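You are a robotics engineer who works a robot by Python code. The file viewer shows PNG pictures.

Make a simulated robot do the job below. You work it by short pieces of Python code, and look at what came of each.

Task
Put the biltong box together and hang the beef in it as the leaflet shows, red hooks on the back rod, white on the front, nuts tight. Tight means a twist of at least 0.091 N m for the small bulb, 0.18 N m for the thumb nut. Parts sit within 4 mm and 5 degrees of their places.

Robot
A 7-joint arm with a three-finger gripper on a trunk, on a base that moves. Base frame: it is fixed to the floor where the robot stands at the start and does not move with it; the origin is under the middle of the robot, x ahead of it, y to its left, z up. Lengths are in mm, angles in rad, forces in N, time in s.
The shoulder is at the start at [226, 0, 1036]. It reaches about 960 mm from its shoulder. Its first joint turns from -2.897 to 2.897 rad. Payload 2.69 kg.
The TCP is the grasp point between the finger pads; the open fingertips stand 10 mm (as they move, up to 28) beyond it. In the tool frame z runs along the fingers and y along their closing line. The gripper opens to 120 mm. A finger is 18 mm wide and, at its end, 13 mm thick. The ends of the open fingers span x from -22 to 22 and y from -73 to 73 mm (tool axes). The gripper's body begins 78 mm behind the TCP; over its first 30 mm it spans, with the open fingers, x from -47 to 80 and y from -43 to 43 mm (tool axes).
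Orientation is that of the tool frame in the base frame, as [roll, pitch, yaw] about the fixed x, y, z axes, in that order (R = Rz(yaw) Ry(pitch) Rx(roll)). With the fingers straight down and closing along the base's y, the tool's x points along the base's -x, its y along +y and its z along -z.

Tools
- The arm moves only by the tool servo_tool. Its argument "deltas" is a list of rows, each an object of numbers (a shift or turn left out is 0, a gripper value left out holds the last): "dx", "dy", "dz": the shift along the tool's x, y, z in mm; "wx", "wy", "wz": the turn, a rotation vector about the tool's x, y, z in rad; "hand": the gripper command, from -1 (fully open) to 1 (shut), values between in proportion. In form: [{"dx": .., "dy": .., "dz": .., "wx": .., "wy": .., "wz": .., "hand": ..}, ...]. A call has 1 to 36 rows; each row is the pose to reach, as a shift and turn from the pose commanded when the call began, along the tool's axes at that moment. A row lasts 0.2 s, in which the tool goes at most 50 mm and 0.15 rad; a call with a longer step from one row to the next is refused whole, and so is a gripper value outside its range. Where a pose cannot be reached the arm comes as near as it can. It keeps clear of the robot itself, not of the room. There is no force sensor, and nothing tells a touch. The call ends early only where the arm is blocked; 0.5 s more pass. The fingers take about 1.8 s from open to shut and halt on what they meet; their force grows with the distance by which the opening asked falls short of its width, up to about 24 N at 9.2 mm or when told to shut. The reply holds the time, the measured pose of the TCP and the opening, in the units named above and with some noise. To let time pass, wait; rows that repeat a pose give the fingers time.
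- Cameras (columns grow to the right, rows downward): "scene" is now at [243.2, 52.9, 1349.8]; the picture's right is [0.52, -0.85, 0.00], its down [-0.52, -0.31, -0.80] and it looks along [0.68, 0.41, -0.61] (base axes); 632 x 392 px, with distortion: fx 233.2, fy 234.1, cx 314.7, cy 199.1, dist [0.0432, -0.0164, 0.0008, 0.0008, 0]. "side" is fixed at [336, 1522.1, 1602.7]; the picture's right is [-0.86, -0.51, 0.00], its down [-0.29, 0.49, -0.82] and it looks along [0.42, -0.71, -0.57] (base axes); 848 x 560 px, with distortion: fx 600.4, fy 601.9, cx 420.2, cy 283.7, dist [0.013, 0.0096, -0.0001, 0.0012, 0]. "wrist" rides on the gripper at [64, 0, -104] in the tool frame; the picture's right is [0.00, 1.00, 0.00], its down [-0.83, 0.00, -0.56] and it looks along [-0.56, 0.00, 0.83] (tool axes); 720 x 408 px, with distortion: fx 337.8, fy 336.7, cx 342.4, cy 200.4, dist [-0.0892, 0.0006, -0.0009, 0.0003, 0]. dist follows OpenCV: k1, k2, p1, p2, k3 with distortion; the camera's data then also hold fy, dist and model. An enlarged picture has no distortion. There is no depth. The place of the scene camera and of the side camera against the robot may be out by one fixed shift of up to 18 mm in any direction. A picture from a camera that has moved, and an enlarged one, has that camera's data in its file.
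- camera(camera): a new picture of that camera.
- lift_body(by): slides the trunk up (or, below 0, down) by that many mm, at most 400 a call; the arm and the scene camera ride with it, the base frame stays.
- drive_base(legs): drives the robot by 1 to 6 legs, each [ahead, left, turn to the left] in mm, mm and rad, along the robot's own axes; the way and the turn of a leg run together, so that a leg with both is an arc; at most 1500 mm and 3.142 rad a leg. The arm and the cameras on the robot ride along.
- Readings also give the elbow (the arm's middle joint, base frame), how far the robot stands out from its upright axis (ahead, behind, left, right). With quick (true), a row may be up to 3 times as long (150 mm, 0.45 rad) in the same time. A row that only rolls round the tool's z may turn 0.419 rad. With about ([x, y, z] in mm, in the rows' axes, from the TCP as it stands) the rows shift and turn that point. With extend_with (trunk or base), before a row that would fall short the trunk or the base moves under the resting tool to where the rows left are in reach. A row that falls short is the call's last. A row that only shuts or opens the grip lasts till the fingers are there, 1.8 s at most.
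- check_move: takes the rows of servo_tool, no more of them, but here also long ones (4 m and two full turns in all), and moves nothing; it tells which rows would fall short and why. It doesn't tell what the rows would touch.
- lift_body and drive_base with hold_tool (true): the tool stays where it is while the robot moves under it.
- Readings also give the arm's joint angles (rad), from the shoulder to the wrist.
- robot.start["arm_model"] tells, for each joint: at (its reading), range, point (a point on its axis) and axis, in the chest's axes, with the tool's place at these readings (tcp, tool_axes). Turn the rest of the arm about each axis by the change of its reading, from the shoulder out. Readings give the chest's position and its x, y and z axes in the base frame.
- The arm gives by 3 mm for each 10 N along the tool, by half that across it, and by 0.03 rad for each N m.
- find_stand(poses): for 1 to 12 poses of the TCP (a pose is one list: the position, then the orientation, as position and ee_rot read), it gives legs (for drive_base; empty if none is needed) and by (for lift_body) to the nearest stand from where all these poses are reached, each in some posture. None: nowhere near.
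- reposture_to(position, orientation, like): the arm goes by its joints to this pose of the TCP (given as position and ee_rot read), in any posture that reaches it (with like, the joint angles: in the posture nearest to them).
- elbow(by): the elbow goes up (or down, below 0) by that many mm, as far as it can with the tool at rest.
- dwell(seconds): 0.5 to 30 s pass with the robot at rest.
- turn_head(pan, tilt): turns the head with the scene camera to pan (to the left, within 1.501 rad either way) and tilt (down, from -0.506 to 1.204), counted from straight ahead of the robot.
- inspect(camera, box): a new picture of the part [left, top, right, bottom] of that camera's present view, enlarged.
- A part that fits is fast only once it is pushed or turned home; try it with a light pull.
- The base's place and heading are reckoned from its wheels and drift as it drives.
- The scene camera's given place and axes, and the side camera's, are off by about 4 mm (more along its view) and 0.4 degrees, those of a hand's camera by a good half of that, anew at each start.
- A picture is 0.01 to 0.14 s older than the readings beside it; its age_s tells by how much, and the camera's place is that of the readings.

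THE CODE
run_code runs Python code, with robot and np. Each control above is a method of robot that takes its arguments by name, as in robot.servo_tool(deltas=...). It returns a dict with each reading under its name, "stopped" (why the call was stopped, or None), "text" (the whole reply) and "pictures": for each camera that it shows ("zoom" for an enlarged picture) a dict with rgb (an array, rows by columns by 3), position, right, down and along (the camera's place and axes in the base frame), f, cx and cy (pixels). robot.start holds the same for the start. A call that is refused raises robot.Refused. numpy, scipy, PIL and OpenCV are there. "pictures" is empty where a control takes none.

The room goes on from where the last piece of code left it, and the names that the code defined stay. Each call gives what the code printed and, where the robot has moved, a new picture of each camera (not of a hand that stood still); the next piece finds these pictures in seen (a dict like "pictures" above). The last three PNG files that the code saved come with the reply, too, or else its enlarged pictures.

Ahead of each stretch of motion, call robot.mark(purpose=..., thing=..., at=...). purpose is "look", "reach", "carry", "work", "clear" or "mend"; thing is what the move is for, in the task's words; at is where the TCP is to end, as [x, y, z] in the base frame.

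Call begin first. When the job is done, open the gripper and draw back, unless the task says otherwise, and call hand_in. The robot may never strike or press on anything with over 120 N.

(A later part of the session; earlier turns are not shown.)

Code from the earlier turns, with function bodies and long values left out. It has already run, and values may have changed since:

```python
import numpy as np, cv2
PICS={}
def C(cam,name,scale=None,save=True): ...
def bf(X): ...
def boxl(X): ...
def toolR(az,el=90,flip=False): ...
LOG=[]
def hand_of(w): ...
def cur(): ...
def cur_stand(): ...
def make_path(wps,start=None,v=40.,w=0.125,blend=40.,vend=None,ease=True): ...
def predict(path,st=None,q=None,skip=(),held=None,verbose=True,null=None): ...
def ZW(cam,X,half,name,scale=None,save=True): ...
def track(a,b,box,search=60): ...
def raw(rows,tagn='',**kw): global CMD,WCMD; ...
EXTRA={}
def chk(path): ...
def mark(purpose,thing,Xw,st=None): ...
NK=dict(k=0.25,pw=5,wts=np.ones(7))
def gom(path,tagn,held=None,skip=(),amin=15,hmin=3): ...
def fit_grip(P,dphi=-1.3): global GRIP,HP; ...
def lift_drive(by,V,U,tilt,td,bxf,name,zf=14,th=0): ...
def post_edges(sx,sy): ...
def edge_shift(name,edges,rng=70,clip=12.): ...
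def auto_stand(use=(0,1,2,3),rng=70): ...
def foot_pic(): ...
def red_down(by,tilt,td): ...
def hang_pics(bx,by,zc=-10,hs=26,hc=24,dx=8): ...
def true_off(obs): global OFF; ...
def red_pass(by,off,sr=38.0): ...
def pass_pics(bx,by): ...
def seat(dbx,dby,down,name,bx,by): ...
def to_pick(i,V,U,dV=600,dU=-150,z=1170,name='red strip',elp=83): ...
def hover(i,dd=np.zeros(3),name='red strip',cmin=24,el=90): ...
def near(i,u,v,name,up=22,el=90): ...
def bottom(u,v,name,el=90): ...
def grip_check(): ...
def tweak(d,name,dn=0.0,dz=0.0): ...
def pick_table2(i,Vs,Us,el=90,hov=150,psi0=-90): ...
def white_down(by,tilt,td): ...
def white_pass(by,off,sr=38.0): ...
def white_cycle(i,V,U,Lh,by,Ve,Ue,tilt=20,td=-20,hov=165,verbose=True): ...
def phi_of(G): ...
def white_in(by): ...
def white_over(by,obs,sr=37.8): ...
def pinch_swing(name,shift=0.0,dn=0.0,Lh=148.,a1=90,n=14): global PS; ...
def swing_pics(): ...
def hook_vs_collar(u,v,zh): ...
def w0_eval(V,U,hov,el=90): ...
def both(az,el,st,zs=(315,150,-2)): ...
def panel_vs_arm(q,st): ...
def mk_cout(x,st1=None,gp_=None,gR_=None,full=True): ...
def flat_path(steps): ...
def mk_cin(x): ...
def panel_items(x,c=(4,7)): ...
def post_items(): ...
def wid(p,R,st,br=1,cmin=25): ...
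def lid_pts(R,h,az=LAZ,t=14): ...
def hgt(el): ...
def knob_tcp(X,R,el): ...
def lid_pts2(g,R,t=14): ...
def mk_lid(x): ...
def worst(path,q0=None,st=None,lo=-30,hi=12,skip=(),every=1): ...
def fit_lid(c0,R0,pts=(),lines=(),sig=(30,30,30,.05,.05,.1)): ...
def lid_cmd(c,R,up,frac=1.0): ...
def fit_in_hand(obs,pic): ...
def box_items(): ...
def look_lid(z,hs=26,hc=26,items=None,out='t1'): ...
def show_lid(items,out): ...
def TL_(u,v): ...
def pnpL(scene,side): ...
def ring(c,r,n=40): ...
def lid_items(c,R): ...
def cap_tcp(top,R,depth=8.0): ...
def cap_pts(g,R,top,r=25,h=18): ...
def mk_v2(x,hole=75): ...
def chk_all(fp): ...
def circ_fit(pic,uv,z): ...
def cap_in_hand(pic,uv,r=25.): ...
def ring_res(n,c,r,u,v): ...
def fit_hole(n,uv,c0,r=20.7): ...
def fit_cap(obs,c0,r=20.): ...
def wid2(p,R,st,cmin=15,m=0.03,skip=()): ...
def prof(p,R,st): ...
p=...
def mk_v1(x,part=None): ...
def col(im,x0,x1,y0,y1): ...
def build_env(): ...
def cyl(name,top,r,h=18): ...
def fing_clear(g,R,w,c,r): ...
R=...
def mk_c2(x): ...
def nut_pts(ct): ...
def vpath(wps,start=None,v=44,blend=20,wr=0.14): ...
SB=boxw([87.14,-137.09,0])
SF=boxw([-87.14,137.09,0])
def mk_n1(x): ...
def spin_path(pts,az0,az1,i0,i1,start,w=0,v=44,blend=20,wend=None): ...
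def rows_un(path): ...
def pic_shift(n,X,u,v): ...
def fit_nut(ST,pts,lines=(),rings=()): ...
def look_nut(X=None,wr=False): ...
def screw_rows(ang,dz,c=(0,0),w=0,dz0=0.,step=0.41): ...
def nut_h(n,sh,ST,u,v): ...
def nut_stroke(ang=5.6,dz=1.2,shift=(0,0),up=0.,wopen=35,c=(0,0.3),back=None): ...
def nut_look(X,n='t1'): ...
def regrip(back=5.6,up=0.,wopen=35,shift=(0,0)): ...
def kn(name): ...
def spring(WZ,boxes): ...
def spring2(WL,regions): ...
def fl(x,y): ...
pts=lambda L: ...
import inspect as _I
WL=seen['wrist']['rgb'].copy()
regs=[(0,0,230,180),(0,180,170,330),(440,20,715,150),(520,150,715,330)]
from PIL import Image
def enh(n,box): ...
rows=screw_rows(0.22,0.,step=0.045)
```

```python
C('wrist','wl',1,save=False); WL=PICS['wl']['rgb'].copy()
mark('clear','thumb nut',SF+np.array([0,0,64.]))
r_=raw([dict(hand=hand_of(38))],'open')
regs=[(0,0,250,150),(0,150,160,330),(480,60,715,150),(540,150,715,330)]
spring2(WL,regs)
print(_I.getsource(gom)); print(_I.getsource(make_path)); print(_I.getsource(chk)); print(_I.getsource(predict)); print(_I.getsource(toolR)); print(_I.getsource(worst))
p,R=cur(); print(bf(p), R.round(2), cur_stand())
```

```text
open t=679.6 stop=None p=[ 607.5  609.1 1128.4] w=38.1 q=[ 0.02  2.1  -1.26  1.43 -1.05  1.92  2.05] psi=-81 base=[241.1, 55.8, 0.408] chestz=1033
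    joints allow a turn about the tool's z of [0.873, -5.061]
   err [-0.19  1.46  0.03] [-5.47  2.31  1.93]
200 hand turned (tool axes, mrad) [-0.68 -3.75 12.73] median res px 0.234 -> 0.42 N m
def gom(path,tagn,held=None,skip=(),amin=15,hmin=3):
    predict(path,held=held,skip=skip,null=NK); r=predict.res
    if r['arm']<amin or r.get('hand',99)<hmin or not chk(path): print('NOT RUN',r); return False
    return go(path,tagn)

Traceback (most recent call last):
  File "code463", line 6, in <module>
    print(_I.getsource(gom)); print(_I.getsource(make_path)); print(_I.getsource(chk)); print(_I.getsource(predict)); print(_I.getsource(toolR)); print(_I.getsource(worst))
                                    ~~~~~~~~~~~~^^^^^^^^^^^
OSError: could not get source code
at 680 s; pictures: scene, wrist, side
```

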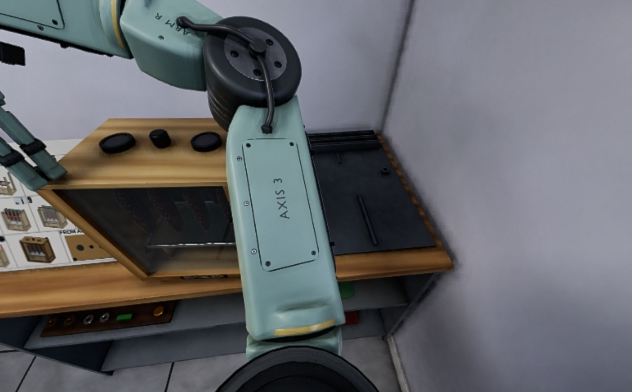

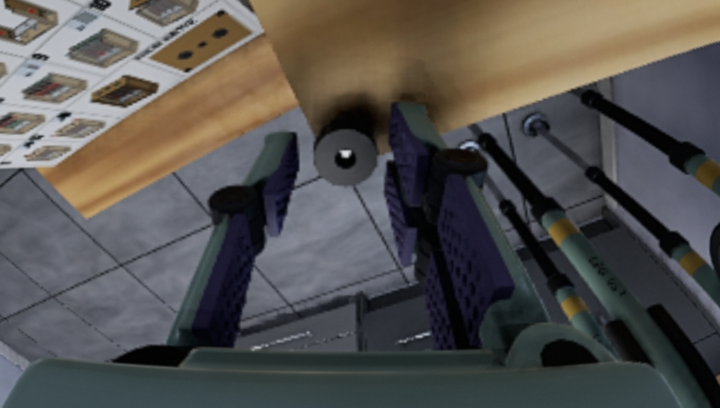

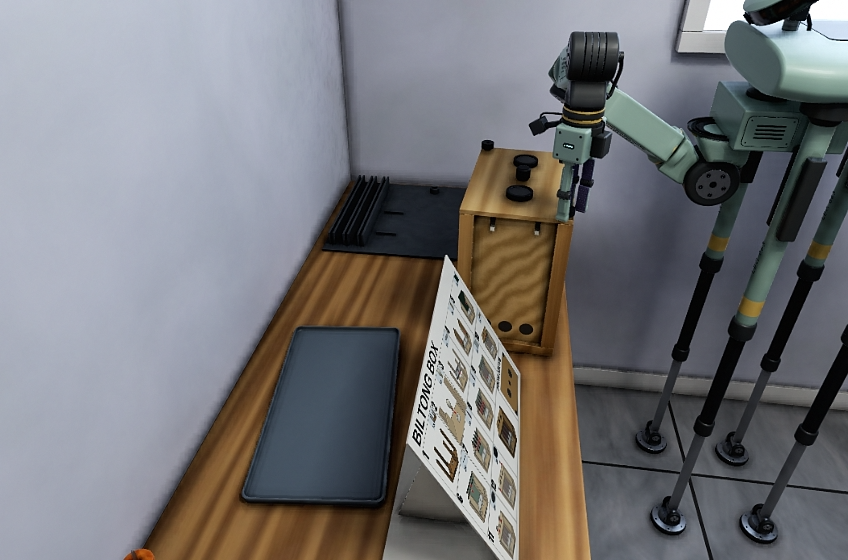

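```python
Image.fromarray(np.vstack([WL,PICS['wn']['rgb']])).save('cmp.png')
for rg in [[(0,230,160,340)],[(560,110,715,300)],[(0,230,160,340),(560,110,715,300),(280,200,370,330)],[(0,0,250,150)]]:
    spring2(WL,rg)
import linecache
ks=sorted([k for k in linecache.cache if k.startswith('code')],key=lambda s:int(s[4:]) if s[4:].isdigit() else 0); print(ks[0],ks[-1],len(ks))
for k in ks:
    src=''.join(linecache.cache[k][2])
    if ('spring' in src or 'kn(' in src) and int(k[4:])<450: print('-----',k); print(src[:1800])
print(list(PICS.keys())[-90:])
```

```text
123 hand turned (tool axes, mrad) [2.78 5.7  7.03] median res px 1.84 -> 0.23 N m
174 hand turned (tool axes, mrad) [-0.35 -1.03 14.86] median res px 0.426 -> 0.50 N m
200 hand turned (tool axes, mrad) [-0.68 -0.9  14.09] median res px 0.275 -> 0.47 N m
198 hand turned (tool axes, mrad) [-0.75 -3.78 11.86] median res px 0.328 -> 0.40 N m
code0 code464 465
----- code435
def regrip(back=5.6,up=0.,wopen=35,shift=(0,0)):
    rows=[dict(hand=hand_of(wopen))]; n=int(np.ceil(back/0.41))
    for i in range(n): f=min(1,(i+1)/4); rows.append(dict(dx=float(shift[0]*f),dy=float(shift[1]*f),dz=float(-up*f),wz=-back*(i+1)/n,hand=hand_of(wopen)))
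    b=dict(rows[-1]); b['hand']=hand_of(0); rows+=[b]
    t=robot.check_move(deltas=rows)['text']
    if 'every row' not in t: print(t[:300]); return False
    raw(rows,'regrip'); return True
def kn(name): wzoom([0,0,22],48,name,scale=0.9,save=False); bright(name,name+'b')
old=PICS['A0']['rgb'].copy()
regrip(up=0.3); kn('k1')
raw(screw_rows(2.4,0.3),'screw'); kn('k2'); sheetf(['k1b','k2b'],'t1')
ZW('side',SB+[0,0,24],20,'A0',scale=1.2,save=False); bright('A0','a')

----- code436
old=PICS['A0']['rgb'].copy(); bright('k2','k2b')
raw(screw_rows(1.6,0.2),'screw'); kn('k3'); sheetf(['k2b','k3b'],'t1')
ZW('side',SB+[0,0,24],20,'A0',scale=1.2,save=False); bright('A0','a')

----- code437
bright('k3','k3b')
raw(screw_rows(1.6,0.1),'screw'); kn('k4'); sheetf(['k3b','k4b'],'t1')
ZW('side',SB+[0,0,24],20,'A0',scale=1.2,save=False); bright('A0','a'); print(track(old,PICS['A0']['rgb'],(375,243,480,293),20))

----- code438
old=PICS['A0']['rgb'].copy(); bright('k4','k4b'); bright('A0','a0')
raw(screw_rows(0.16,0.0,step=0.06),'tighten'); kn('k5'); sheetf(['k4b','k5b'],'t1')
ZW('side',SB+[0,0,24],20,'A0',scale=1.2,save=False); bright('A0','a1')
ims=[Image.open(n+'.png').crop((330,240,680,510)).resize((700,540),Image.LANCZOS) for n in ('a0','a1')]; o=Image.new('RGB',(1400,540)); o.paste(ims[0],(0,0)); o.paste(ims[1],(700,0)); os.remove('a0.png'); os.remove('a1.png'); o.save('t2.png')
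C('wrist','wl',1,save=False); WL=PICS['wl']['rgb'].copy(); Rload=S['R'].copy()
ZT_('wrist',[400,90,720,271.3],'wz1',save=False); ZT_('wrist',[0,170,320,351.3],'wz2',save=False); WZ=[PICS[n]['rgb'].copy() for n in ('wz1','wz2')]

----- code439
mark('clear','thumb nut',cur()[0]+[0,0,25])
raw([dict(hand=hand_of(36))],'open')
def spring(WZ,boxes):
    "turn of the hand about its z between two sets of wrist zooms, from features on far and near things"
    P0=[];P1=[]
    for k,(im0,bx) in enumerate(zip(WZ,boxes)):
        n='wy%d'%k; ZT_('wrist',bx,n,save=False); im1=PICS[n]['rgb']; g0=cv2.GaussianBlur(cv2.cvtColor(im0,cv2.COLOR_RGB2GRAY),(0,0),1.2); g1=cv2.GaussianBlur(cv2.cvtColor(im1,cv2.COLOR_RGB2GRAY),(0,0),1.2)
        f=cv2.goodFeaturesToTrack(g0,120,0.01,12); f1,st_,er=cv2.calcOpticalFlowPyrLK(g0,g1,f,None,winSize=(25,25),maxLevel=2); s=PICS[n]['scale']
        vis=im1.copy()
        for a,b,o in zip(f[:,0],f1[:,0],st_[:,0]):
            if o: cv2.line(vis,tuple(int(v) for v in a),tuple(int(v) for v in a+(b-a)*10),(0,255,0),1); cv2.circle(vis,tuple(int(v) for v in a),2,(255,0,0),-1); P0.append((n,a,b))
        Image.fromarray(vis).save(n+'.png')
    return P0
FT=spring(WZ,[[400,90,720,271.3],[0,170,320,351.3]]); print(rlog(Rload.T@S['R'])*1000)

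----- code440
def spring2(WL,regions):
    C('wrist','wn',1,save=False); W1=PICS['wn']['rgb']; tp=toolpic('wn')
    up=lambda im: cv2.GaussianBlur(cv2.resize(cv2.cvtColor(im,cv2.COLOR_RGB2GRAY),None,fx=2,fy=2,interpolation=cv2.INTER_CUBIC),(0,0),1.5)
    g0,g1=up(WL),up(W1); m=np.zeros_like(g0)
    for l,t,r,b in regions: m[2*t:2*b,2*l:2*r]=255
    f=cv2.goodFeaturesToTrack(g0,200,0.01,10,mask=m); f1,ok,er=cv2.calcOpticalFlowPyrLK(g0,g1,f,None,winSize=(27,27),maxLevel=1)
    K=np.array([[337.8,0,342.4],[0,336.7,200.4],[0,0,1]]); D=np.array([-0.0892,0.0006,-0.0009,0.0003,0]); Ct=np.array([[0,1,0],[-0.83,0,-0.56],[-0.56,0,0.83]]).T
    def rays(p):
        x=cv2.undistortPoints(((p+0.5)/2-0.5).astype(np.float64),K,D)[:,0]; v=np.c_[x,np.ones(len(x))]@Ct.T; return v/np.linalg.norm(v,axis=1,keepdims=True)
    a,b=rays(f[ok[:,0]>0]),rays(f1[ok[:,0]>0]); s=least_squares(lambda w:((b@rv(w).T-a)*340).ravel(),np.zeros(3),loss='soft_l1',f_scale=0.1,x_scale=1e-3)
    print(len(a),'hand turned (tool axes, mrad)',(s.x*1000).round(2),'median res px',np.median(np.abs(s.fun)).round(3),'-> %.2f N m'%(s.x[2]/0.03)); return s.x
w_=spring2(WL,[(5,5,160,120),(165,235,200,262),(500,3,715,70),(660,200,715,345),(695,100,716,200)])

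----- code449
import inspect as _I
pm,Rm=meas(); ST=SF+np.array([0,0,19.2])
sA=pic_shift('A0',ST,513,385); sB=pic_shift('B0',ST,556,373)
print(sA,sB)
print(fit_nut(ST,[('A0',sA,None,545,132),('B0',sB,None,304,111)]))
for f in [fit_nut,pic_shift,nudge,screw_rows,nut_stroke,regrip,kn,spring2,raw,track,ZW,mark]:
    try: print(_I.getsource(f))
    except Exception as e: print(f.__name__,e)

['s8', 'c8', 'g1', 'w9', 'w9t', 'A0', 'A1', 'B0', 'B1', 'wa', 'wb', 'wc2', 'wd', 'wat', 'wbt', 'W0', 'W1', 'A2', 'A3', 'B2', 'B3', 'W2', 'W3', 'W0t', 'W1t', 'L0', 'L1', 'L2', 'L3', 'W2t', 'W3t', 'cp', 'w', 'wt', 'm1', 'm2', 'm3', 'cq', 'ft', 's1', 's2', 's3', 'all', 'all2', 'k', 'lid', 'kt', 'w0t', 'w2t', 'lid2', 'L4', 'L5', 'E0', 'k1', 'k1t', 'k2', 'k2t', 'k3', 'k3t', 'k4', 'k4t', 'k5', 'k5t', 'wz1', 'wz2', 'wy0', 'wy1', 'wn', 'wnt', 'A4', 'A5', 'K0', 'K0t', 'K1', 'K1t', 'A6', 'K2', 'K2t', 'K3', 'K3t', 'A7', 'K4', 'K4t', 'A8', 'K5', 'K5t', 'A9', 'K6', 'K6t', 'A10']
at 680 s; pictures: cmp.png
```

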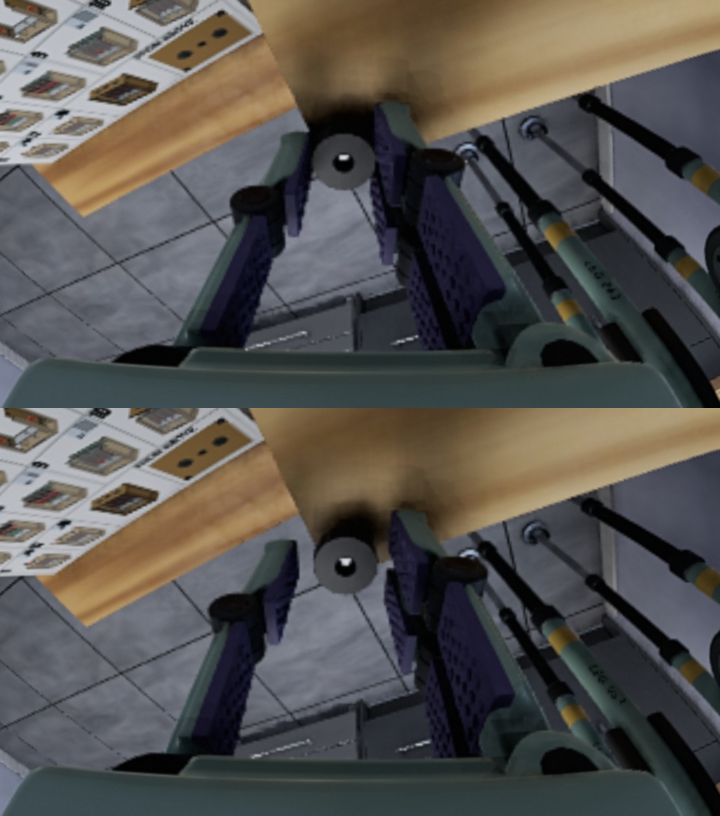

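```python
import os
print([ (f,os.path.getmtime(f)) for f in os.listdir('.') if f in('t1.png','t2.png')])
def enh2(n,s=1.0):
    a=PICS[n]['rgb'].astype(float); a=np.clip((a/255)**0.5*255*1.2,0,255).astype(np.uint8); return cv2.resize(a,None,fx=s,fy=s,interpolation=cv2.INTER_CUBIC)
Image.fromarray(np.vstack([np.hstack([enh2('k2'),enh2('k3')]),np.hstack([enh2('k4'),enh2('k5')])])).save('kk.png')
if os.path.exists('t2.png'): Image.open('t2.png').save('t2copy.png')
```

```text
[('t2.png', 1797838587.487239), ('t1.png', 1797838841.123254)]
at 680 s; pictures: kk.png, t2copy.png
```

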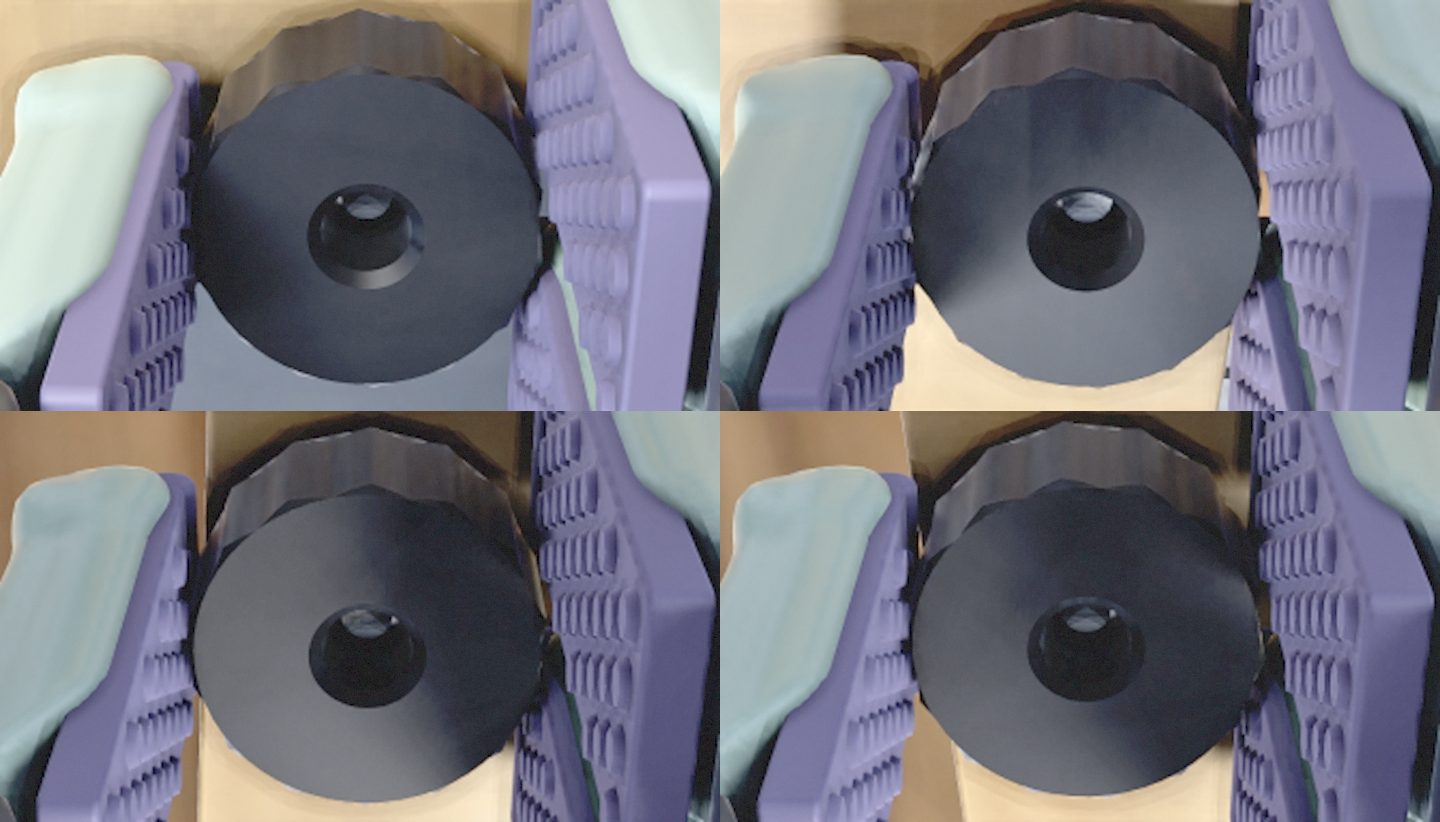

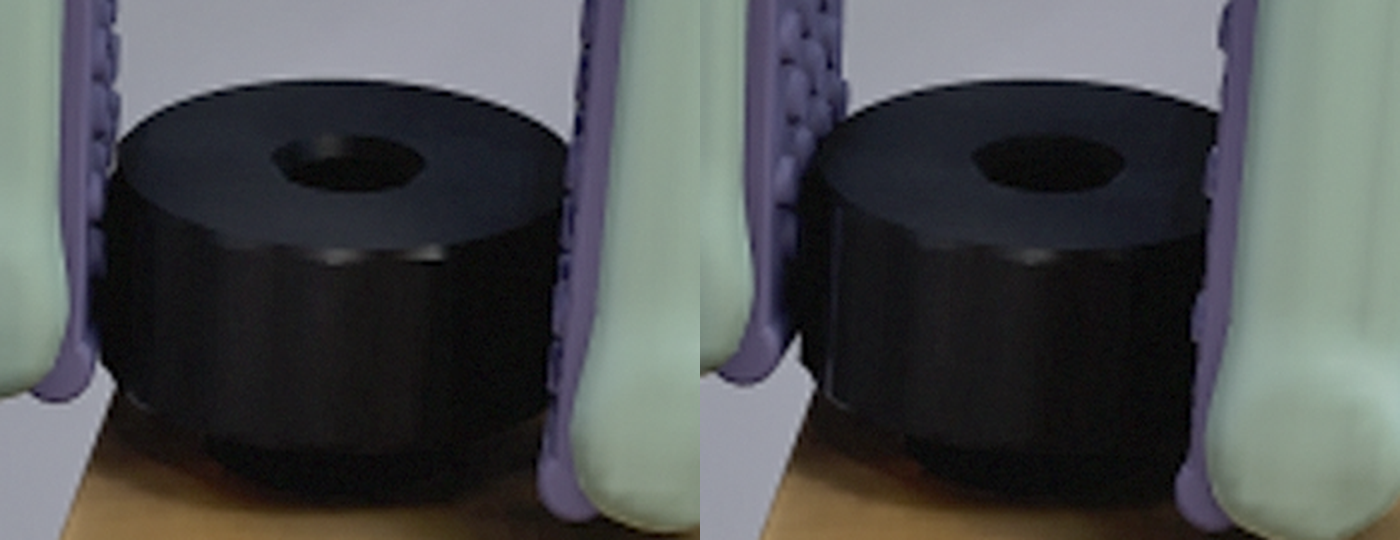

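```python
def yawof(R): return np.arctan2(R[1,0],R[0,0])
def series(idx,cum):
    y0=None
    for i,c in zip(idx,cum):
        tg,s=LOG[i]; y=yawof(s['R'])+c
        if y0 is None: y0=y
        d=(y-y0+np.pi)%(2*np.pi)-np.pi
        print(i,tg,'t',s['t'],'lag mrad %.1f'%(d*1000),'q',np.round(s['q'],3).tolist(),'p',s['p'],'w',s['w'])
print('BR'); series(range(253,266),[0,0,4.03,4.03,4.03,4.03,4.03,4.03-5.6,4.03-3.2,4.03-1.6,4.03,4.19,4.19])
print('FL'); series(range(272,285),[0,0,5.6,5.6,5.6,0,5.6,0,3.2,3.42,4.54,4.76,4.76])
```

```text
BR
253 nudge t 579.2 lag mrad 0.0 q [0.883, 2.005, -0.918, 1.848, -0.913, 2.0, -1.182] p [ 865.4  405.8 1140.8] w 26.6
254 nudge t 580.3 lag mrad -2.0 q [0.888, 1.997, -0.92, 1.866, -0.916, 1.991, -1.176] p [ 863.4  405.2 1136.4] w 26.6
255 screw t 582.8 lag mrad 0.0 q [1.019, 2.164, -1.011, 1.866, -0.812, 1.829, 2.714] p [ 864.4  408.2 1134.5] w 26.6
256 screw t 590.5 lag mrad -6.0 q [1.023, 2.164, -1.011, 1.869, -0.812, 1.827, 2.716] p [ 864.6  406.8 1133.9] w 26.6
257 screw t 598.2 lag mrad -9.0 q [1.018, 2.155, -1.016, 1.876, -0.817, 1.827, 2.723] p [ 864.6  406.9 1130.6] w 25.9
258 screw t 605.8 lag mrad -4.0 q [1.018, 2.15, -1.012, 1.881, -0.822, 1.826, 2.723] p [ 863.7  407.8 1129.7] w 25.9
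259 screw t 613.5 lag mrad -4.0 q [1.021, 2.157, -1.018, 1.88, -0.817, 1.82, 2.717] p [ 863.7  407.7 1129.8] w 26.3
260 regrip t 617.8 lag mrad 1.2 q [0.866, 1.953, -0.913, 1.881, -0.939, 2.011, -2.721] p [ 864.6  406.2 1128.7] w 25.6
261 screw t 619.4 lag mrad -4.0 q [0.997, 2.115, -0.998, 1.885, -0.841, 1.85, -0.452] p [ 864.5  405.8 1128. ] w 25.6
262 screw t 620.7 lag mrad 1.0 q [0.991, 2.108, -0.991, 1.887, -0.85, 1.855, 1.155] p [ 865.   406.2 1127.9] w 25.6
263 screw t 621.9 lag mrad -2.0 q [1.019, 2.15, -1.014, 1.883, -0.822, 1.826, 2.719] p [ 863.6  405.7 1128.3] w 26.4
264 tighten t 622.8 lag mrad -2.0 q [1.03, 2.164, -1.021, 1.883, -0.813, 1.813, 2.869] p [ 863.3  406.1 1128.5] w 26.0
265 open t 623.7 lag mrad -2.0 q [1.03, 2.166, -1.021, 1.883, -0.812, 1.813, 2.871] p [ 863.4  406.1 1128.5] w 36.2
FL
272 nudge t 641.0 lag mrad 0.0 q [-0.016, 2.049, -1.175, 1.4, -1.121, 2.004, -2.676] p [ 610.1  609.3 1141.3] w 26.5
273 nudge t 641.9 lag mrad -1.0 q [-0.012, 2.037, -1.18, 1.419, -1.126, 1.991, -2.667] p [ 611.1  607.6 1132. ] w 26.5
274 screw t 645.3 lag mrad -3.2 q [0.04, 2.166, -1.314, 1.424, -0.995, 1.869, 2.864] p [ 611.   609.2 1132.7] w 26.5
275 screw t 653.0 lag mrad 4.8 q [0.045, 2.162, -1.312, 1.429, -0.991, 1.864, 2.859] p [ 609.3  608.8 1130.5] w 26.5
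276 screw t 660.7 lag mrad 0.8 q [0.045, 2.168, -1.316, 1.428, -0.988, 1.862, 2.859] p [ 610.3  608.8 1129.9] w 25.8
277 regrip t 665.0 lag mrad 4.0 q [-0.021, 2.0, -1.147, 1.429, -1.161, 2.014, -2.656] p [ 610.6  609.  1130. ] w 26.5
278 screw t 668.4 lag mrad -2.2 q [0.045, 2.164, -1.318, 1.431, -0.99, 1.859, 2.864] p [ 610.2  608.3 1128.6] w 26.5
279 regrip t 672.7 lag mrad 6.0 q [-0.023, 2.004, -1.145, 1.426, -1.161, 2.014, -2.658] p [ 610.5  608.7 1128.9] w 26.5
280 screw t 674.8 lag mrad 14.8 q [0.03, 2.117, -1.269, 1.433, -1.04, 1.902, 0.476] p [ 609.6  608.7 1127.7] w 26.5
281 tighten t 676.1 lag mrad 10.8 q [0.03, 2.128, -1.281, 1.433, -1.03, 1.895, 0.693] p [ 609.7  609.1 1127.6] w 26.5
282 tighten t 677.7 lag mrad 9.8 q [0.03, 2.128, -1.278, 1.429, -1.035, 1.897, 1.815] p [ 610.1  609.2 1127.5] w 26.5
283 tighten t 679.0 lag mrad 13.8 q [0.021, 2.103, -1.255, 1.426, -1.052, 1.92, 2.04] p [ 610.3  607.8 1128.4] w 26.0
284 open t 679.6 lag mrad 6.8 q [0.017, 2.103, -1.257, 1.426, -1.051, 1.918, 2.053] p [ 607.5  609.1 1128.4] w 38.1
at 680 s; pictures: none, as the robot has not moved
```

```python
def crop(n,c,h=70,s=3):
    a=PICS[n]['rgb'].astype(float); a=np.clip((a/255)**0.5*255*1.2,0,255).astype(np.uint8)
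    x,y=c; im=cv2.resize(a[y-h:y+h,x-h:x+h],None,fx=s,fy=s,interpolation=cv2.INTER_CUBIC); cv2.putText(im,n,(5,25),0,0.9,(255,255,0),2); return im
r1=np.hstack([crop(n,(366,236),60,2.6) for n in ('k1','k2','k3','k4','k5')])
r2=np.hstack([crop(n,(366,230),60,2.6) for n in ('K1','K3','K4','K5','K6')])
Image.fromarray(np.vstack([r1,r2])).save('kk.png')
def strip(n):
    a=PICS[n]['rgb'].astype(float); a=np.clip((a/255)**0.5*255*1.3,0,255).astype(np.uint8); im=a[0:130,170:560].copy(); cv2.putText(im,n,(5,25),0,0.9,(255,255,0),2); return im
Image.fromarray(cv2.resize(np.hstack([np.vstack([strip(n) for n in ('k1','k2','k3','k4','k5')]),np.vstack([strip(n) for n in ('K2','K3','K4','K5','K6')])]),None,fx=1.6,fy=1.6,interpolation=cv2.INTER_CUBIC)).save('kk2.png')
```

```text
at 680 s; pictures: kk.png, kk2.png
```

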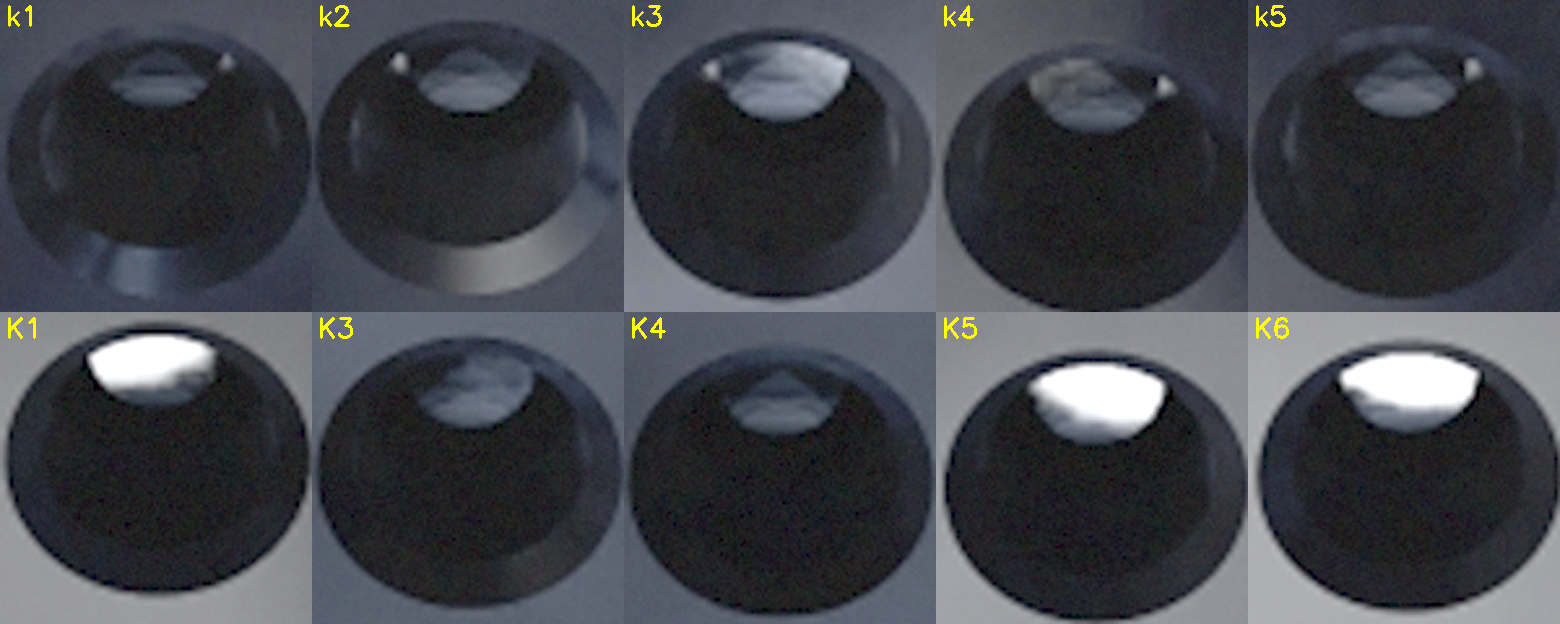

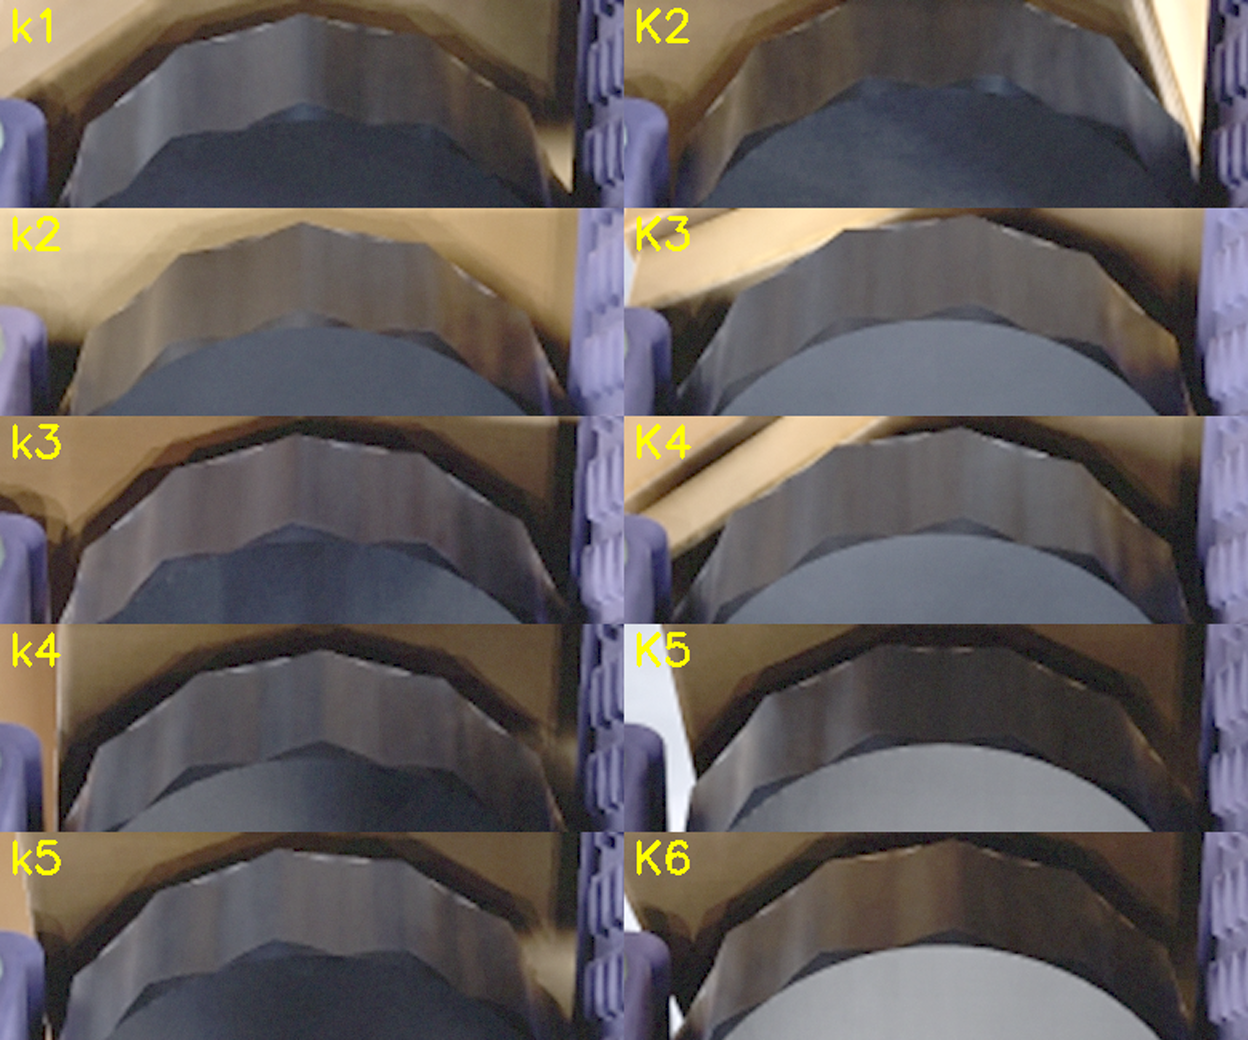

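```python
for i in (251,252,264,266,268,269,270,271,284): print(i,LOG[i][0],np.round(LOG[i][1]['base'],3).tolist(),LOG[i][1]['sh'],LOG[i][1]['p'])
print(bf(SB),bf(SF),boxl(SB),boxl(SF),cur_stand(),NK)
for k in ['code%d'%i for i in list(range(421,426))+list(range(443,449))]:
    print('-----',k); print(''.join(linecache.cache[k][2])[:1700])
```

```text
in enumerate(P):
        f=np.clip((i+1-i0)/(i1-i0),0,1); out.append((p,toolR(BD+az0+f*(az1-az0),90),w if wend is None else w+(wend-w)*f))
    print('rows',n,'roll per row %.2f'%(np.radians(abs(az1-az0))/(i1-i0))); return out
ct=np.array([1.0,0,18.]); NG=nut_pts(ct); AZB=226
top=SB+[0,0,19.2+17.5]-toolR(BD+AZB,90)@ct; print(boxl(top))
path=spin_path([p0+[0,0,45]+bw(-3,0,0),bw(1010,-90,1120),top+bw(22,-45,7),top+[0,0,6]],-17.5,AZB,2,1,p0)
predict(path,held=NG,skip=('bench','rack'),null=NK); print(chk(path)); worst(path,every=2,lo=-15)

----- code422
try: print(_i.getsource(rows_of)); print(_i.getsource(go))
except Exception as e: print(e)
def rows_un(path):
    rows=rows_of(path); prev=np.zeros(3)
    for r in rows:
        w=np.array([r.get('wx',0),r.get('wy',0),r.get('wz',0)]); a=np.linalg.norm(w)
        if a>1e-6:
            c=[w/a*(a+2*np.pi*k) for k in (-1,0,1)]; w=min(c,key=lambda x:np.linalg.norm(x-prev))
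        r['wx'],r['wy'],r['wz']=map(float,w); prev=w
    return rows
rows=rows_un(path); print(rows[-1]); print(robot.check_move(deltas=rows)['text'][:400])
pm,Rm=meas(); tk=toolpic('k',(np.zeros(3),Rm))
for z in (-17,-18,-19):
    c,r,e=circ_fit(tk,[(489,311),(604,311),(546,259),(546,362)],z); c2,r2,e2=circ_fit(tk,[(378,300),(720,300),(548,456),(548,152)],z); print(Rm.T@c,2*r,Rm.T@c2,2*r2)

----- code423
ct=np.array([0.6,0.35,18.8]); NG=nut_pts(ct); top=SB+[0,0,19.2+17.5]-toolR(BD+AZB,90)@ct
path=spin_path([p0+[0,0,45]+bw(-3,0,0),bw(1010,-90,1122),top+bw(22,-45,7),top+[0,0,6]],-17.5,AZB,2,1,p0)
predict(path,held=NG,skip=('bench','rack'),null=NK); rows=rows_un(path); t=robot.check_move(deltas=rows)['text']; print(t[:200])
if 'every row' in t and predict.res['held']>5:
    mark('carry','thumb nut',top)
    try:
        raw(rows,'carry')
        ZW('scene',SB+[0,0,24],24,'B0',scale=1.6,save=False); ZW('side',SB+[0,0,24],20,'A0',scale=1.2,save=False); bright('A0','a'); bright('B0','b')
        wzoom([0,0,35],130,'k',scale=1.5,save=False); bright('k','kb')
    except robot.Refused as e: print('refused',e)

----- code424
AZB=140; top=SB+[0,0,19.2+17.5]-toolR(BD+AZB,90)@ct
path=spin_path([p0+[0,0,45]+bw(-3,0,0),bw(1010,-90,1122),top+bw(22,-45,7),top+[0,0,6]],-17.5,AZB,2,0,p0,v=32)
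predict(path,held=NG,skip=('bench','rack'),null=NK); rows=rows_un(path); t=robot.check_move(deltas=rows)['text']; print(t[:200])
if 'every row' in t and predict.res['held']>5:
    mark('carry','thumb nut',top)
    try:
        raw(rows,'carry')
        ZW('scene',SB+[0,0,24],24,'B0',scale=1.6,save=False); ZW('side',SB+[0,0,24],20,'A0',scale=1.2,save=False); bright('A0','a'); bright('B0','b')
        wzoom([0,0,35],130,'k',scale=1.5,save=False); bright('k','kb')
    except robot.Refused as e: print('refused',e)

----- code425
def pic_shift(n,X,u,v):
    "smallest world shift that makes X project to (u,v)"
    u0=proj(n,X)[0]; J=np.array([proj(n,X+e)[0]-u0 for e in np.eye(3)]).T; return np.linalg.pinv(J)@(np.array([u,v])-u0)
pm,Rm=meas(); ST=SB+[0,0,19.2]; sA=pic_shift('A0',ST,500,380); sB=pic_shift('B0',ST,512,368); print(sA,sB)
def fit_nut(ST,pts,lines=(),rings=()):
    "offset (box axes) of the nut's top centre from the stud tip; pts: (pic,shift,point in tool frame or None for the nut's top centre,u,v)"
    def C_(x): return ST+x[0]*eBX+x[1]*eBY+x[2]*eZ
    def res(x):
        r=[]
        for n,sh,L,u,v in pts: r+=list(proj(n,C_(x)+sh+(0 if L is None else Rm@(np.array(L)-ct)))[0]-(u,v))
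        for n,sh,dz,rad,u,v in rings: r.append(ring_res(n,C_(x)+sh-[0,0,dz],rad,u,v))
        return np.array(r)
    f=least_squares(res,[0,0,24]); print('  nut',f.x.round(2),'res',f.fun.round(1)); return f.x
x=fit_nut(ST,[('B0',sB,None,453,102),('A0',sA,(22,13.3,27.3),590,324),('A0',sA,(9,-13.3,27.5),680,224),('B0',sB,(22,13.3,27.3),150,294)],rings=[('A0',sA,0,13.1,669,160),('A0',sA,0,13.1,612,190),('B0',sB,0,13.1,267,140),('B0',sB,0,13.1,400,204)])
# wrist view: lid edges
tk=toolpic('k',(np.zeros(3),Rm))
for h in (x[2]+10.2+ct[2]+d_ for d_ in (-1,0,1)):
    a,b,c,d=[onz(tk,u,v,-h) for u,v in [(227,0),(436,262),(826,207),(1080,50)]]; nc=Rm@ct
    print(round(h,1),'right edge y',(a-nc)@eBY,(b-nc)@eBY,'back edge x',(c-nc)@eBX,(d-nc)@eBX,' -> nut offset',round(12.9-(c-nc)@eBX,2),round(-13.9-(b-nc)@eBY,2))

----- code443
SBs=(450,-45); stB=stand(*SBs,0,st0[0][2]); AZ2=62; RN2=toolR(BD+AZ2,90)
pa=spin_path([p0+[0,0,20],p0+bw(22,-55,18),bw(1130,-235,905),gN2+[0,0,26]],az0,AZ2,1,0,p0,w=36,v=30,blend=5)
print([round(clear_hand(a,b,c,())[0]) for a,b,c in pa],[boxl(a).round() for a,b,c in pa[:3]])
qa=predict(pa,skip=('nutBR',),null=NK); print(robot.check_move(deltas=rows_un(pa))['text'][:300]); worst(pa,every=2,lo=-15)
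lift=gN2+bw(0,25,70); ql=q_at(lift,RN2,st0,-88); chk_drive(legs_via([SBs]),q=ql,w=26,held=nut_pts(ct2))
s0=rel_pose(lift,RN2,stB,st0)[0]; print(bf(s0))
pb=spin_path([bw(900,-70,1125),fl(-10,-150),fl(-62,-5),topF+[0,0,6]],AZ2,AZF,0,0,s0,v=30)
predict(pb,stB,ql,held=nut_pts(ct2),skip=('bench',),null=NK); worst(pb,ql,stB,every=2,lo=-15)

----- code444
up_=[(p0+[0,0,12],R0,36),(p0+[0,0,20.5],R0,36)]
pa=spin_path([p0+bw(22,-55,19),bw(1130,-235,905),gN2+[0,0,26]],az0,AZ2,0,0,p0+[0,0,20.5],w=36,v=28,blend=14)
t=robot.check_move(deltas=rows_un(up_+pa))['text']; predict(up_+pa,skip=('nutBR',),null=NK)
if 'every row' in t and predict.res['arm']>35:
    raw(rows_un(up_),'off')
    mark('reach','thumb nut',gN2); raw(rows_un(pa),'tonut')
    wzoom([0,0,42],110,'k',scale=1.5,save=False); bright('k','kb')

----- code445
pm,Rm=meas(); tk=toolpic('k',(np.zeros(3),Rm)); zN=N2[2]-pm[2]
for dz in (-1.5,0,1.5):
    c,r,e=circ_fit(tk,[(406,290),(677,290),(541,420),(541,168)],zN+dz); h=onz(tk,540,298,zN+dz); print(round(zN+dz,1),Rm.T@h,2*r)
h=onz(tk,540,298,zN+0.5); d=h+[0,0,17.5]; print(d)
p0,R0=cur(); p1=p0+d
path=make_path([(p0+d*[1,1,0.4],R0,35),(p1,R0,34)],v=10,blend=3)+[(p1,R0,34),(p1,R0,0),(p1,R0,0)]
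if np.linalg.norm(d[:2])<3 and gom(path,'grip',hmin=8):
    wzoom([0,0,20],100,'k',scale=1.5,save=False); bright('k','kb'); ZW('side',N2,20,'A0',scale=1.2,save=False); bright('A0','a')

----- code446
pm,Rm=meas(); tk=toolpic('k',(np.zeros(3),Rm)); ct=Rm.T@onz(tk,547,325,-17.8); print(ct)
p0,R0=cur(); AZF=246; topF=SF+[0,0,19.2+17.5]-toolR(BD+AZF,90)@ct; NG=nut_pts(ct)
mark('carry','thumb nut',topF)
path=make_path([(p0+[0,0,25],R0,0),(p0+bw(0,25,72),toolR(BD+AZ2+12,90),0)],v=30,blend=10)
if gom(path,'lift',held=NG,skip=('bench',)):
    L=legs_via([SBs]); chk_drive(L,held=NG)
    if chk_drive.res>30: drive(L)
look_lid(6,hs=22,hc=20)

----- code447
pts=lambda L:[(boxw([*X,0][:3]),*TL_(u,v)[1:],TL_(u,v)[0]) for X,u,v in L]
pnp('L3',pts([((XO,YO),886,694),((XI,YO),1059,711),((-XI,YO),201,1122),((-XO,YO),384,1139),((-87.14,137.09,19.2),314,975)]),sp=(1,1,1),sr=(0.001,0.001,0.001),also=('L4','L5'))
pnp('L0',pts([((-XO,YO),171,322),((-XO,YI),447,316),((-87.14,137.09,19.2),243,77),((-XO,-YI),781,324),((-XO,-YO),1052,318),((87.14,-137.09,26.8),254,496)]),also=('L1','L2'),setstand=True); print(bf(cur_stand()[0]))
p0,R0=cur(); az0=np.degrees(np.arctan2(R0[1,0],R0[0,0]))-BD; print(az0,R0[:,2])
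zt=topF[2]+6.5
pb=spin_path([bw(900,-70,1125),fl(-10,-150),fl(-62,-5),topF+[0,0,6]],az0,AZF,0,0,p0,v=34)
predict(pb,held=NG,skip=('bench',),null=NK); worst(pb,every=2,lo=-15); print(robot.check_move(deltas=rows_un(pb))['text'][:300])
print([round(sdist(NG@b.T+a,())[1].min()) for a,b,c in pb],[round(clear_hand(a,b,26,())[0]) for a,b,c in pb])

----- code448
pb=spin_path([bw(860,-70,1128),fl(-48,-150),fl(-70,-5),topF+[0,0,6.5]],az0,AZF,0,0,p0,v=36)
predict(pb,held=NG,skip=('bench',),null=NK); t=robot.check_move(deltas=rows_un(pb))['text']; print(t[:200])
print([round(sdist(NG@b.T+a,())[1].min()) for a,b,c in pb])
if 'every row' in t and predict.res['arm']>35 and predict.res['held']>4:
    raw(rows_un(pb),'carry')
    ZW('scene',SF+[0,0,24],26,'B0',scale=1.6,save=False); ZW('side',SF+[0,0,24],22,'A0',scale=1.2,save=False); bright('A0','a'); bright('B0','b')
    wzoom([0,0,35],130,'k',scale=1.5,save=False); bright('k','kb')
at 680 s; pictures: none, as the robot has not moved
```

```python
import re
allsrc={k:''.join(linecache.cache[k][2]) for k in ks}
def show(name):
    out=None
    for k in ks:
        m=list(re.finditer(r'^def %s\(.*?(?=^\S)'%name,allsrc[k]+'\n#',re.S|re.M))
        if m: out=(k,m[-1].group(0))
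    print('#',out[0] if out else name+' not found'); print(out[1] if out else '')
for n in ['make_path','spin_path','predict','chk','go','worst','wid2','q_at','stand','toolR','rows_un','clear_hand','legs_via','chk_drive','drive','cur','meas']: show(n)
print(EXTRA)
```

```text
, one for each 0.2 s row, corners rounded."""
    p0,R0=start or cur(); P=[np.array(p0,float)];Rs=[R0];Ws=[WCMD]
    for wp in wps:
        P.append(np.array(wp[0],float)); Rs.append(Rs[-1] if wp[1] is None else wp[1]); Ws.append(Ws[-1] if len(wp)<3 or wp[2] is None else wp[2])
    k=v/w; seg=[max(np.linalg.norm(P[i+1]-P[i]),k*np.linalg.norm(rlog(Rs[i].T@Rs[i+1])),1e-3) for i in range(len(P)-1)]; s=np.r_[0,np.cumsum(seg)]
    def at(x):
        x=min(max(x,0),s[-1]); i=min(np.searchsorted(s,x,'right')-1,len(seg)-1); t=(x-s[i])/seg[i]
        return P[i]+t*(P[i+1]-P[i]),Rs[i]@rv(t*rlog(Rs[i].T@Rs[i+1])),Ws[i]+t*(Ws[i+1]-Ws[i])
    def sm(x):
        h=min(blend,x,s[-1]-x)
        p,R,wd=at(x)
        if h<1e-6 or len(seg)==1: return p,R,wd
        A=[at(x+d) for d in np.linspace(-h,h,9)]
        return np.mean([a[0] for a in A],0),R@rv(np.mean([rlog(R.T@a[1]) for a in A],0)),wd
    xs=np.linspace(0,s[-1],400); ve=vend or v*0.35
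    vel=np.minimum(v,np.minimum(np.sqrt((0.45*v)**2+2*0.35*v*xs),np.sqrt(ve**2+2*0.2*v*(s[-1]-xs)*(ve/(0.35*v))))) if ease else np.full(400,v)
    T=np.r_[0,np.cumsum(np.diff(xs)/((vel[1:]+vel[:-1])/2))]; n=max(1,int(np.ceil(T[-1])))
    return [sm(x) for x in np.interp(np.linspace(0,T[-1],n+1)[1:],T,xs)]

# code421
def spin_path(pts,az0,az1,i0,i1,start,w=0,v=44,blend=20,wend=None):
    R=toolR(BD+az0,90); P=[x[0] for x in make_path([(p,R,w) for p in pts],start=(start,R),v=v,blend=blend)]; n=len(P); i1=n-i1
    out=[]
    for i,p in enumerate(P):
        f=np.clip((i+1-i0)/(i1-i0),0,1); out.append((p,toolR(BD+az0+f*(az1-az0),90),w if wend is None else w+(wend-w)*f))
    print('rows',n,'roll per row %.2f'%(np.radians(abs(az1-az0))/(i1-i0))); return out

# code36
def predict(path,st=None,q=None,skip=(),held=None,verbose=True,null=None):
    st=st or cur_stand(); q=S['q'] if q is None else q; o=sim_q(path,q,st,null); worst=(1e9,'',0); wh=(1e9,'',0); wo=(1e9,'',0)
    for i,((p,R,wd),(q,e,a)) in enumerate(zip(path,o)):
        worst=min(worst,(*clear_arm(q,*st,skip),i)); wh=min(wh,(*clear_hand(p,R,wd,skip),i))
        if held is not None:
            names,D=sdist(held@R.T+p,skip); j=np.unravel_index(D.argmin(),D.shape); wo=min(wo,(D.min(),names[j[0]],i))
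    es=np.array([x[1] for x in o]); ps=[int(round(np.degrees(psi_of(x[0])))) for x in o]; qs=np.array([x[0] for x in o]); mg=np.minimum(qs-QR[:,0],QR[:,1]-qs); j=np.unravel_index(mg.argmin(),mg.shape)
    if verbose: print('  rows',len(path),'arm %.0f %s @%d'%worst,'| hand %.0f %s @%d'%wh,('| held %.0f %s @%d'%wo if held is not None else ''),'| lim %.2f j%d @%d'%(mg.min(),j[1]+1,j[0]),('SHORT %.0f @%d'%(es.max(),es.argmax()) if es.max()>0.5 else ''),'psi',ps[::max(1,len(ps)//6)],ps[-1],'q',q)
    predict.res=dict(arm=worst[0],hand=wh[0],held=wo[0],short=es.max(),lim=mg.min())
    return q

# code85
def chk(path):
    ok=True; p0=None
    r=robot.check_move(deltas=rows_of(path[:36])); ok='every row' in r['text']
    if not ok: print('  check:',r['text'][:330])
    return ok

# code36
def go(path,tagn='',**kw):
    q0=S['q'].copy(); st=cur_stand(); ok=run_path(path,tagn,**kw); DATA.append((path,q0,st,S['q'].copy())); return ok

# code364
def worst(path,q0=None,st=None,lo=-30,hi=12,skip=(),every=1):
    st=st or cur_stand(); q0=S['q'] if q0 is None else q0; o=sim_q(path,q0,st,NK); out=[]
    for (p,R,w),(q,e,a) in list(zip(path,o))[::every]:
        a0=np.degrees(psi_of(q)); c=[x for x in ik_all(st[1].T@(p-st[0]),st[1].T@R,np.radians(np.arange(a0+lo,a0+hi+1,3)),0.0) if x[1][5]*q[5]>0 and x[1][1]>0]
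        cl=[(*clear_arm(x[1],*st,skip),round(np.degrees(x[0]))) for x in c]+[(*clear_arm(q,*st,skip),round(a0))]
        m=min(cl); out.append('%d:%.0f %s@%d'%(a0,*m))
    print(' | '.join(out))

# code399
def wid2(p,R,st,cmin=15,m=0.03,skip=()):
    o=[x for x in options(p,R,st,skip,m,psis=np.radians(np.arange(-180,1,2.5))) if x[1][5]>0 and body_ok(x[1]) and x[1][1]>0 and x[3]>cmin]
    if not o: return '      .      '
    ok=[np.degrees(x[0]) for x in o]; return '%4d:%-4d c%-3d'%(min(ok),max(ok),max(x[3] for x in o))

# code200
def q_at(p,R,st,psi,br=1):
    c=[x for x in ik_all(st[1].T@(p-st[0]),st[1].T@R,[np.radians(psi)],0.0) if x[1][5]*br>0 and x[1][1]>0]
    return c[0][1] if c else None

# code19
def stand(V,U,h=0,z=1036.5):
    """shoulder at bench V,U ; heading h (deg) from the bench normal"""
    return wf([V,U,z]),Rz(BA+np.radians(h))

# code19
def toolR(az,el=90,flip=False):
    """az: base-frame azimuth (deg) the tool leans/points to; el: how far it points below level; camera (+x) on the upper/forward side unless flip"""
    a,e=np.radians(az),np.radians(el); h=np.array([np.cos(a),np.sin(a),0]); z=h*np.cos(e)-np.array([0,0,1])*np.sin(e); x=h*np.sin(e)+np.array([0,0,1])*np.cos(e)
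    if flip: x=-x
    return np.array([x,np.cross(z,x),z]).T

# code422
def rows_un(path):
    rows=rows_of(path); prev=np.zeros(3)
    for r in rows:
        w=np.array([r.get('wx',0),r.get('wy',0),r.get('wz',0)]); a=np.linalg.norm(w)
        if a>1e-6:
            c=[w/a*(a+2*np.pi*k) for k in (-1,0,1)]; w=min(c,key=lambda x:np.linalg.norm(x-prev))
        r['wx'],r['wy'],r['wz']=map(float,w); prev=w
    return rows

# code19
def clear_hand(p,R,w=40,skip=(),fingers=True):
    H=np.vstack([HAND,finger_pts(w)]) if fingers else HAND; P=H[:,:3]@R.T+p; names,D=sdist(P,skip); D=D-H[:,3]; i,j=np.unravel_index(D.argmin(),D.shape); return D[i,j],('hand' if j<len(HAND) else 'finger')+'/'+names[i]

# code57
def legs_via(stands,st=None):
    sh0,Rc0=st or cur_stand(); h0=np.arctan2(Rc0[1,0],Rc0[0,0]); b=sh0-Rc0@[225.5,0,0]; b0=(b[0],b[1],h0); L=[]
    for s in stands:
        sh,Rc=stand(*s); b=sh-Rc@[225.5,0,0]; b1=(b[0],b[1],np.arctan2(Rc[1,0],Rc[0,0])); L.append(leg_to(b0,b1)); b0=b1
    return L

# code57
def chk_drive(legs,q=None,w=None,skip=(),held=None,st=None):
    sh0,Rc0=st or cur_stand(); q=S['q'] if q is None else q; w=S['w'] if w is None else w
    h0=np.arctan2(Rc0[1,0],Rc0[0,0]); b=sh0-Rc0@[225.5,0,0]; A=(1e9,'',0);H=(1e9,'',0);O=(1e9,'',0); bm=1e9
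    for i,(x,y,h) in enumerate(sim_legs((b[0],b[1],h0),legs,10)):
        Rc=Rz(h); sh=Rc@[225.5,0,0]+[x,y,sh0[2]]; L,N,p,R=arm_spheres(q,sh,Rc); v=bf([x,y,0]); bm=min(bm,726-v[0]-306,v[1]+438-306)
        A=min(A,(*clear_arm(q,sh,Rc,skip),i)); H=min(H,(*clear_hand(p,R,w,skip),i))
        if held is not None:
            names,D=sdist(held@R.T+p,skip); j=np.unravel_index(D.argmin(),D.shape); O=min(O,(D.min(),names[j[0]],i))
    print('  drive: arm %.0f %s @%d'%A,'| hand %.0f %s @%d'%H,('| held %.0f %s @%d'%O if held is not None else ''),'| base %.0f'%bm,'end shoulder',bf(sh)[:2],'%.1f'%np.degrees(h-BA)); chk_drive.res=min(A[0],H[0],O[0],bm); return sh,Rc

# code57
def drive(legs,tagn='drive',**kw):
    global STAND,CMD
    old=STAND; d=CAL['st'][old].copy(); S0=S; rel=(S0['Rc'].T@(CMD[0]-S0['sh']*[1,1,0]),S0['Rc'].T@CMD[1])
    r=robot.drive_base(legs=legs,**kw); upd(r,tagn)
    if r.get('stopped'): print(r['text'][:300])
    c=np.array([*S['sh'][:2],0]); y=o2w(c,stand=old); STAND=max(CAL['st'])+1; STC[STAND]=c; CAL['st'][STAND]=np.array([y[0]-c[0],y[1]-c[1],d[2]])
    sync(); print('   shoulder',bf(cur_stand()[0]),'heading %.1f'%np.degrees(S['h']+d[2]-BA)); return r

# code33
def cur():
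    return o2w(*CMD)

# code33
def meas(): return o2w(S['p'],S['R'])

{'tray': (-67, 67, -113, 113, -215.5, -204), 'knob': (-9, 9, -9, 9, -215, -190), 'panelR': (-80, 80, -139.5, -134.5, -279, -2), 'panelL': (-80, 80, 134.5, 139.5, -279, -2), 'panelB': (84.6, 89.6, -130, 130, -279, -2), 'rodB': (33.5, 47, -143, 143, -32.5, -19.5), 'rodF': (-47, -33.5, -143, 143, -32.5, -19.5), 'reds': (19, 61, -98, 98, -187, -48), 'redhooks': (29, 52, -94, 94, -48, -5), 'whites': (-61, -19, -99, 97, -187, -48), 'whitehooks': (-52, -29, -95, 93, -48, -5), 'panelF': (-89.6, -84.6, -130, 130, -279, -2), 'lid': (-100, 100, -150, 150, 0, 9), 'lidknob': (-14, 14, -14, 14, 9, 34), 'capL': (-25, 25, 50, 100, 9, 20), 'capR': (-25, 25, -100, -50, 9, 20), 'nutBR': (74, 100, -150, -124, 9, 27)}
at 680 s; pictures: none, as the robot has not moved
```

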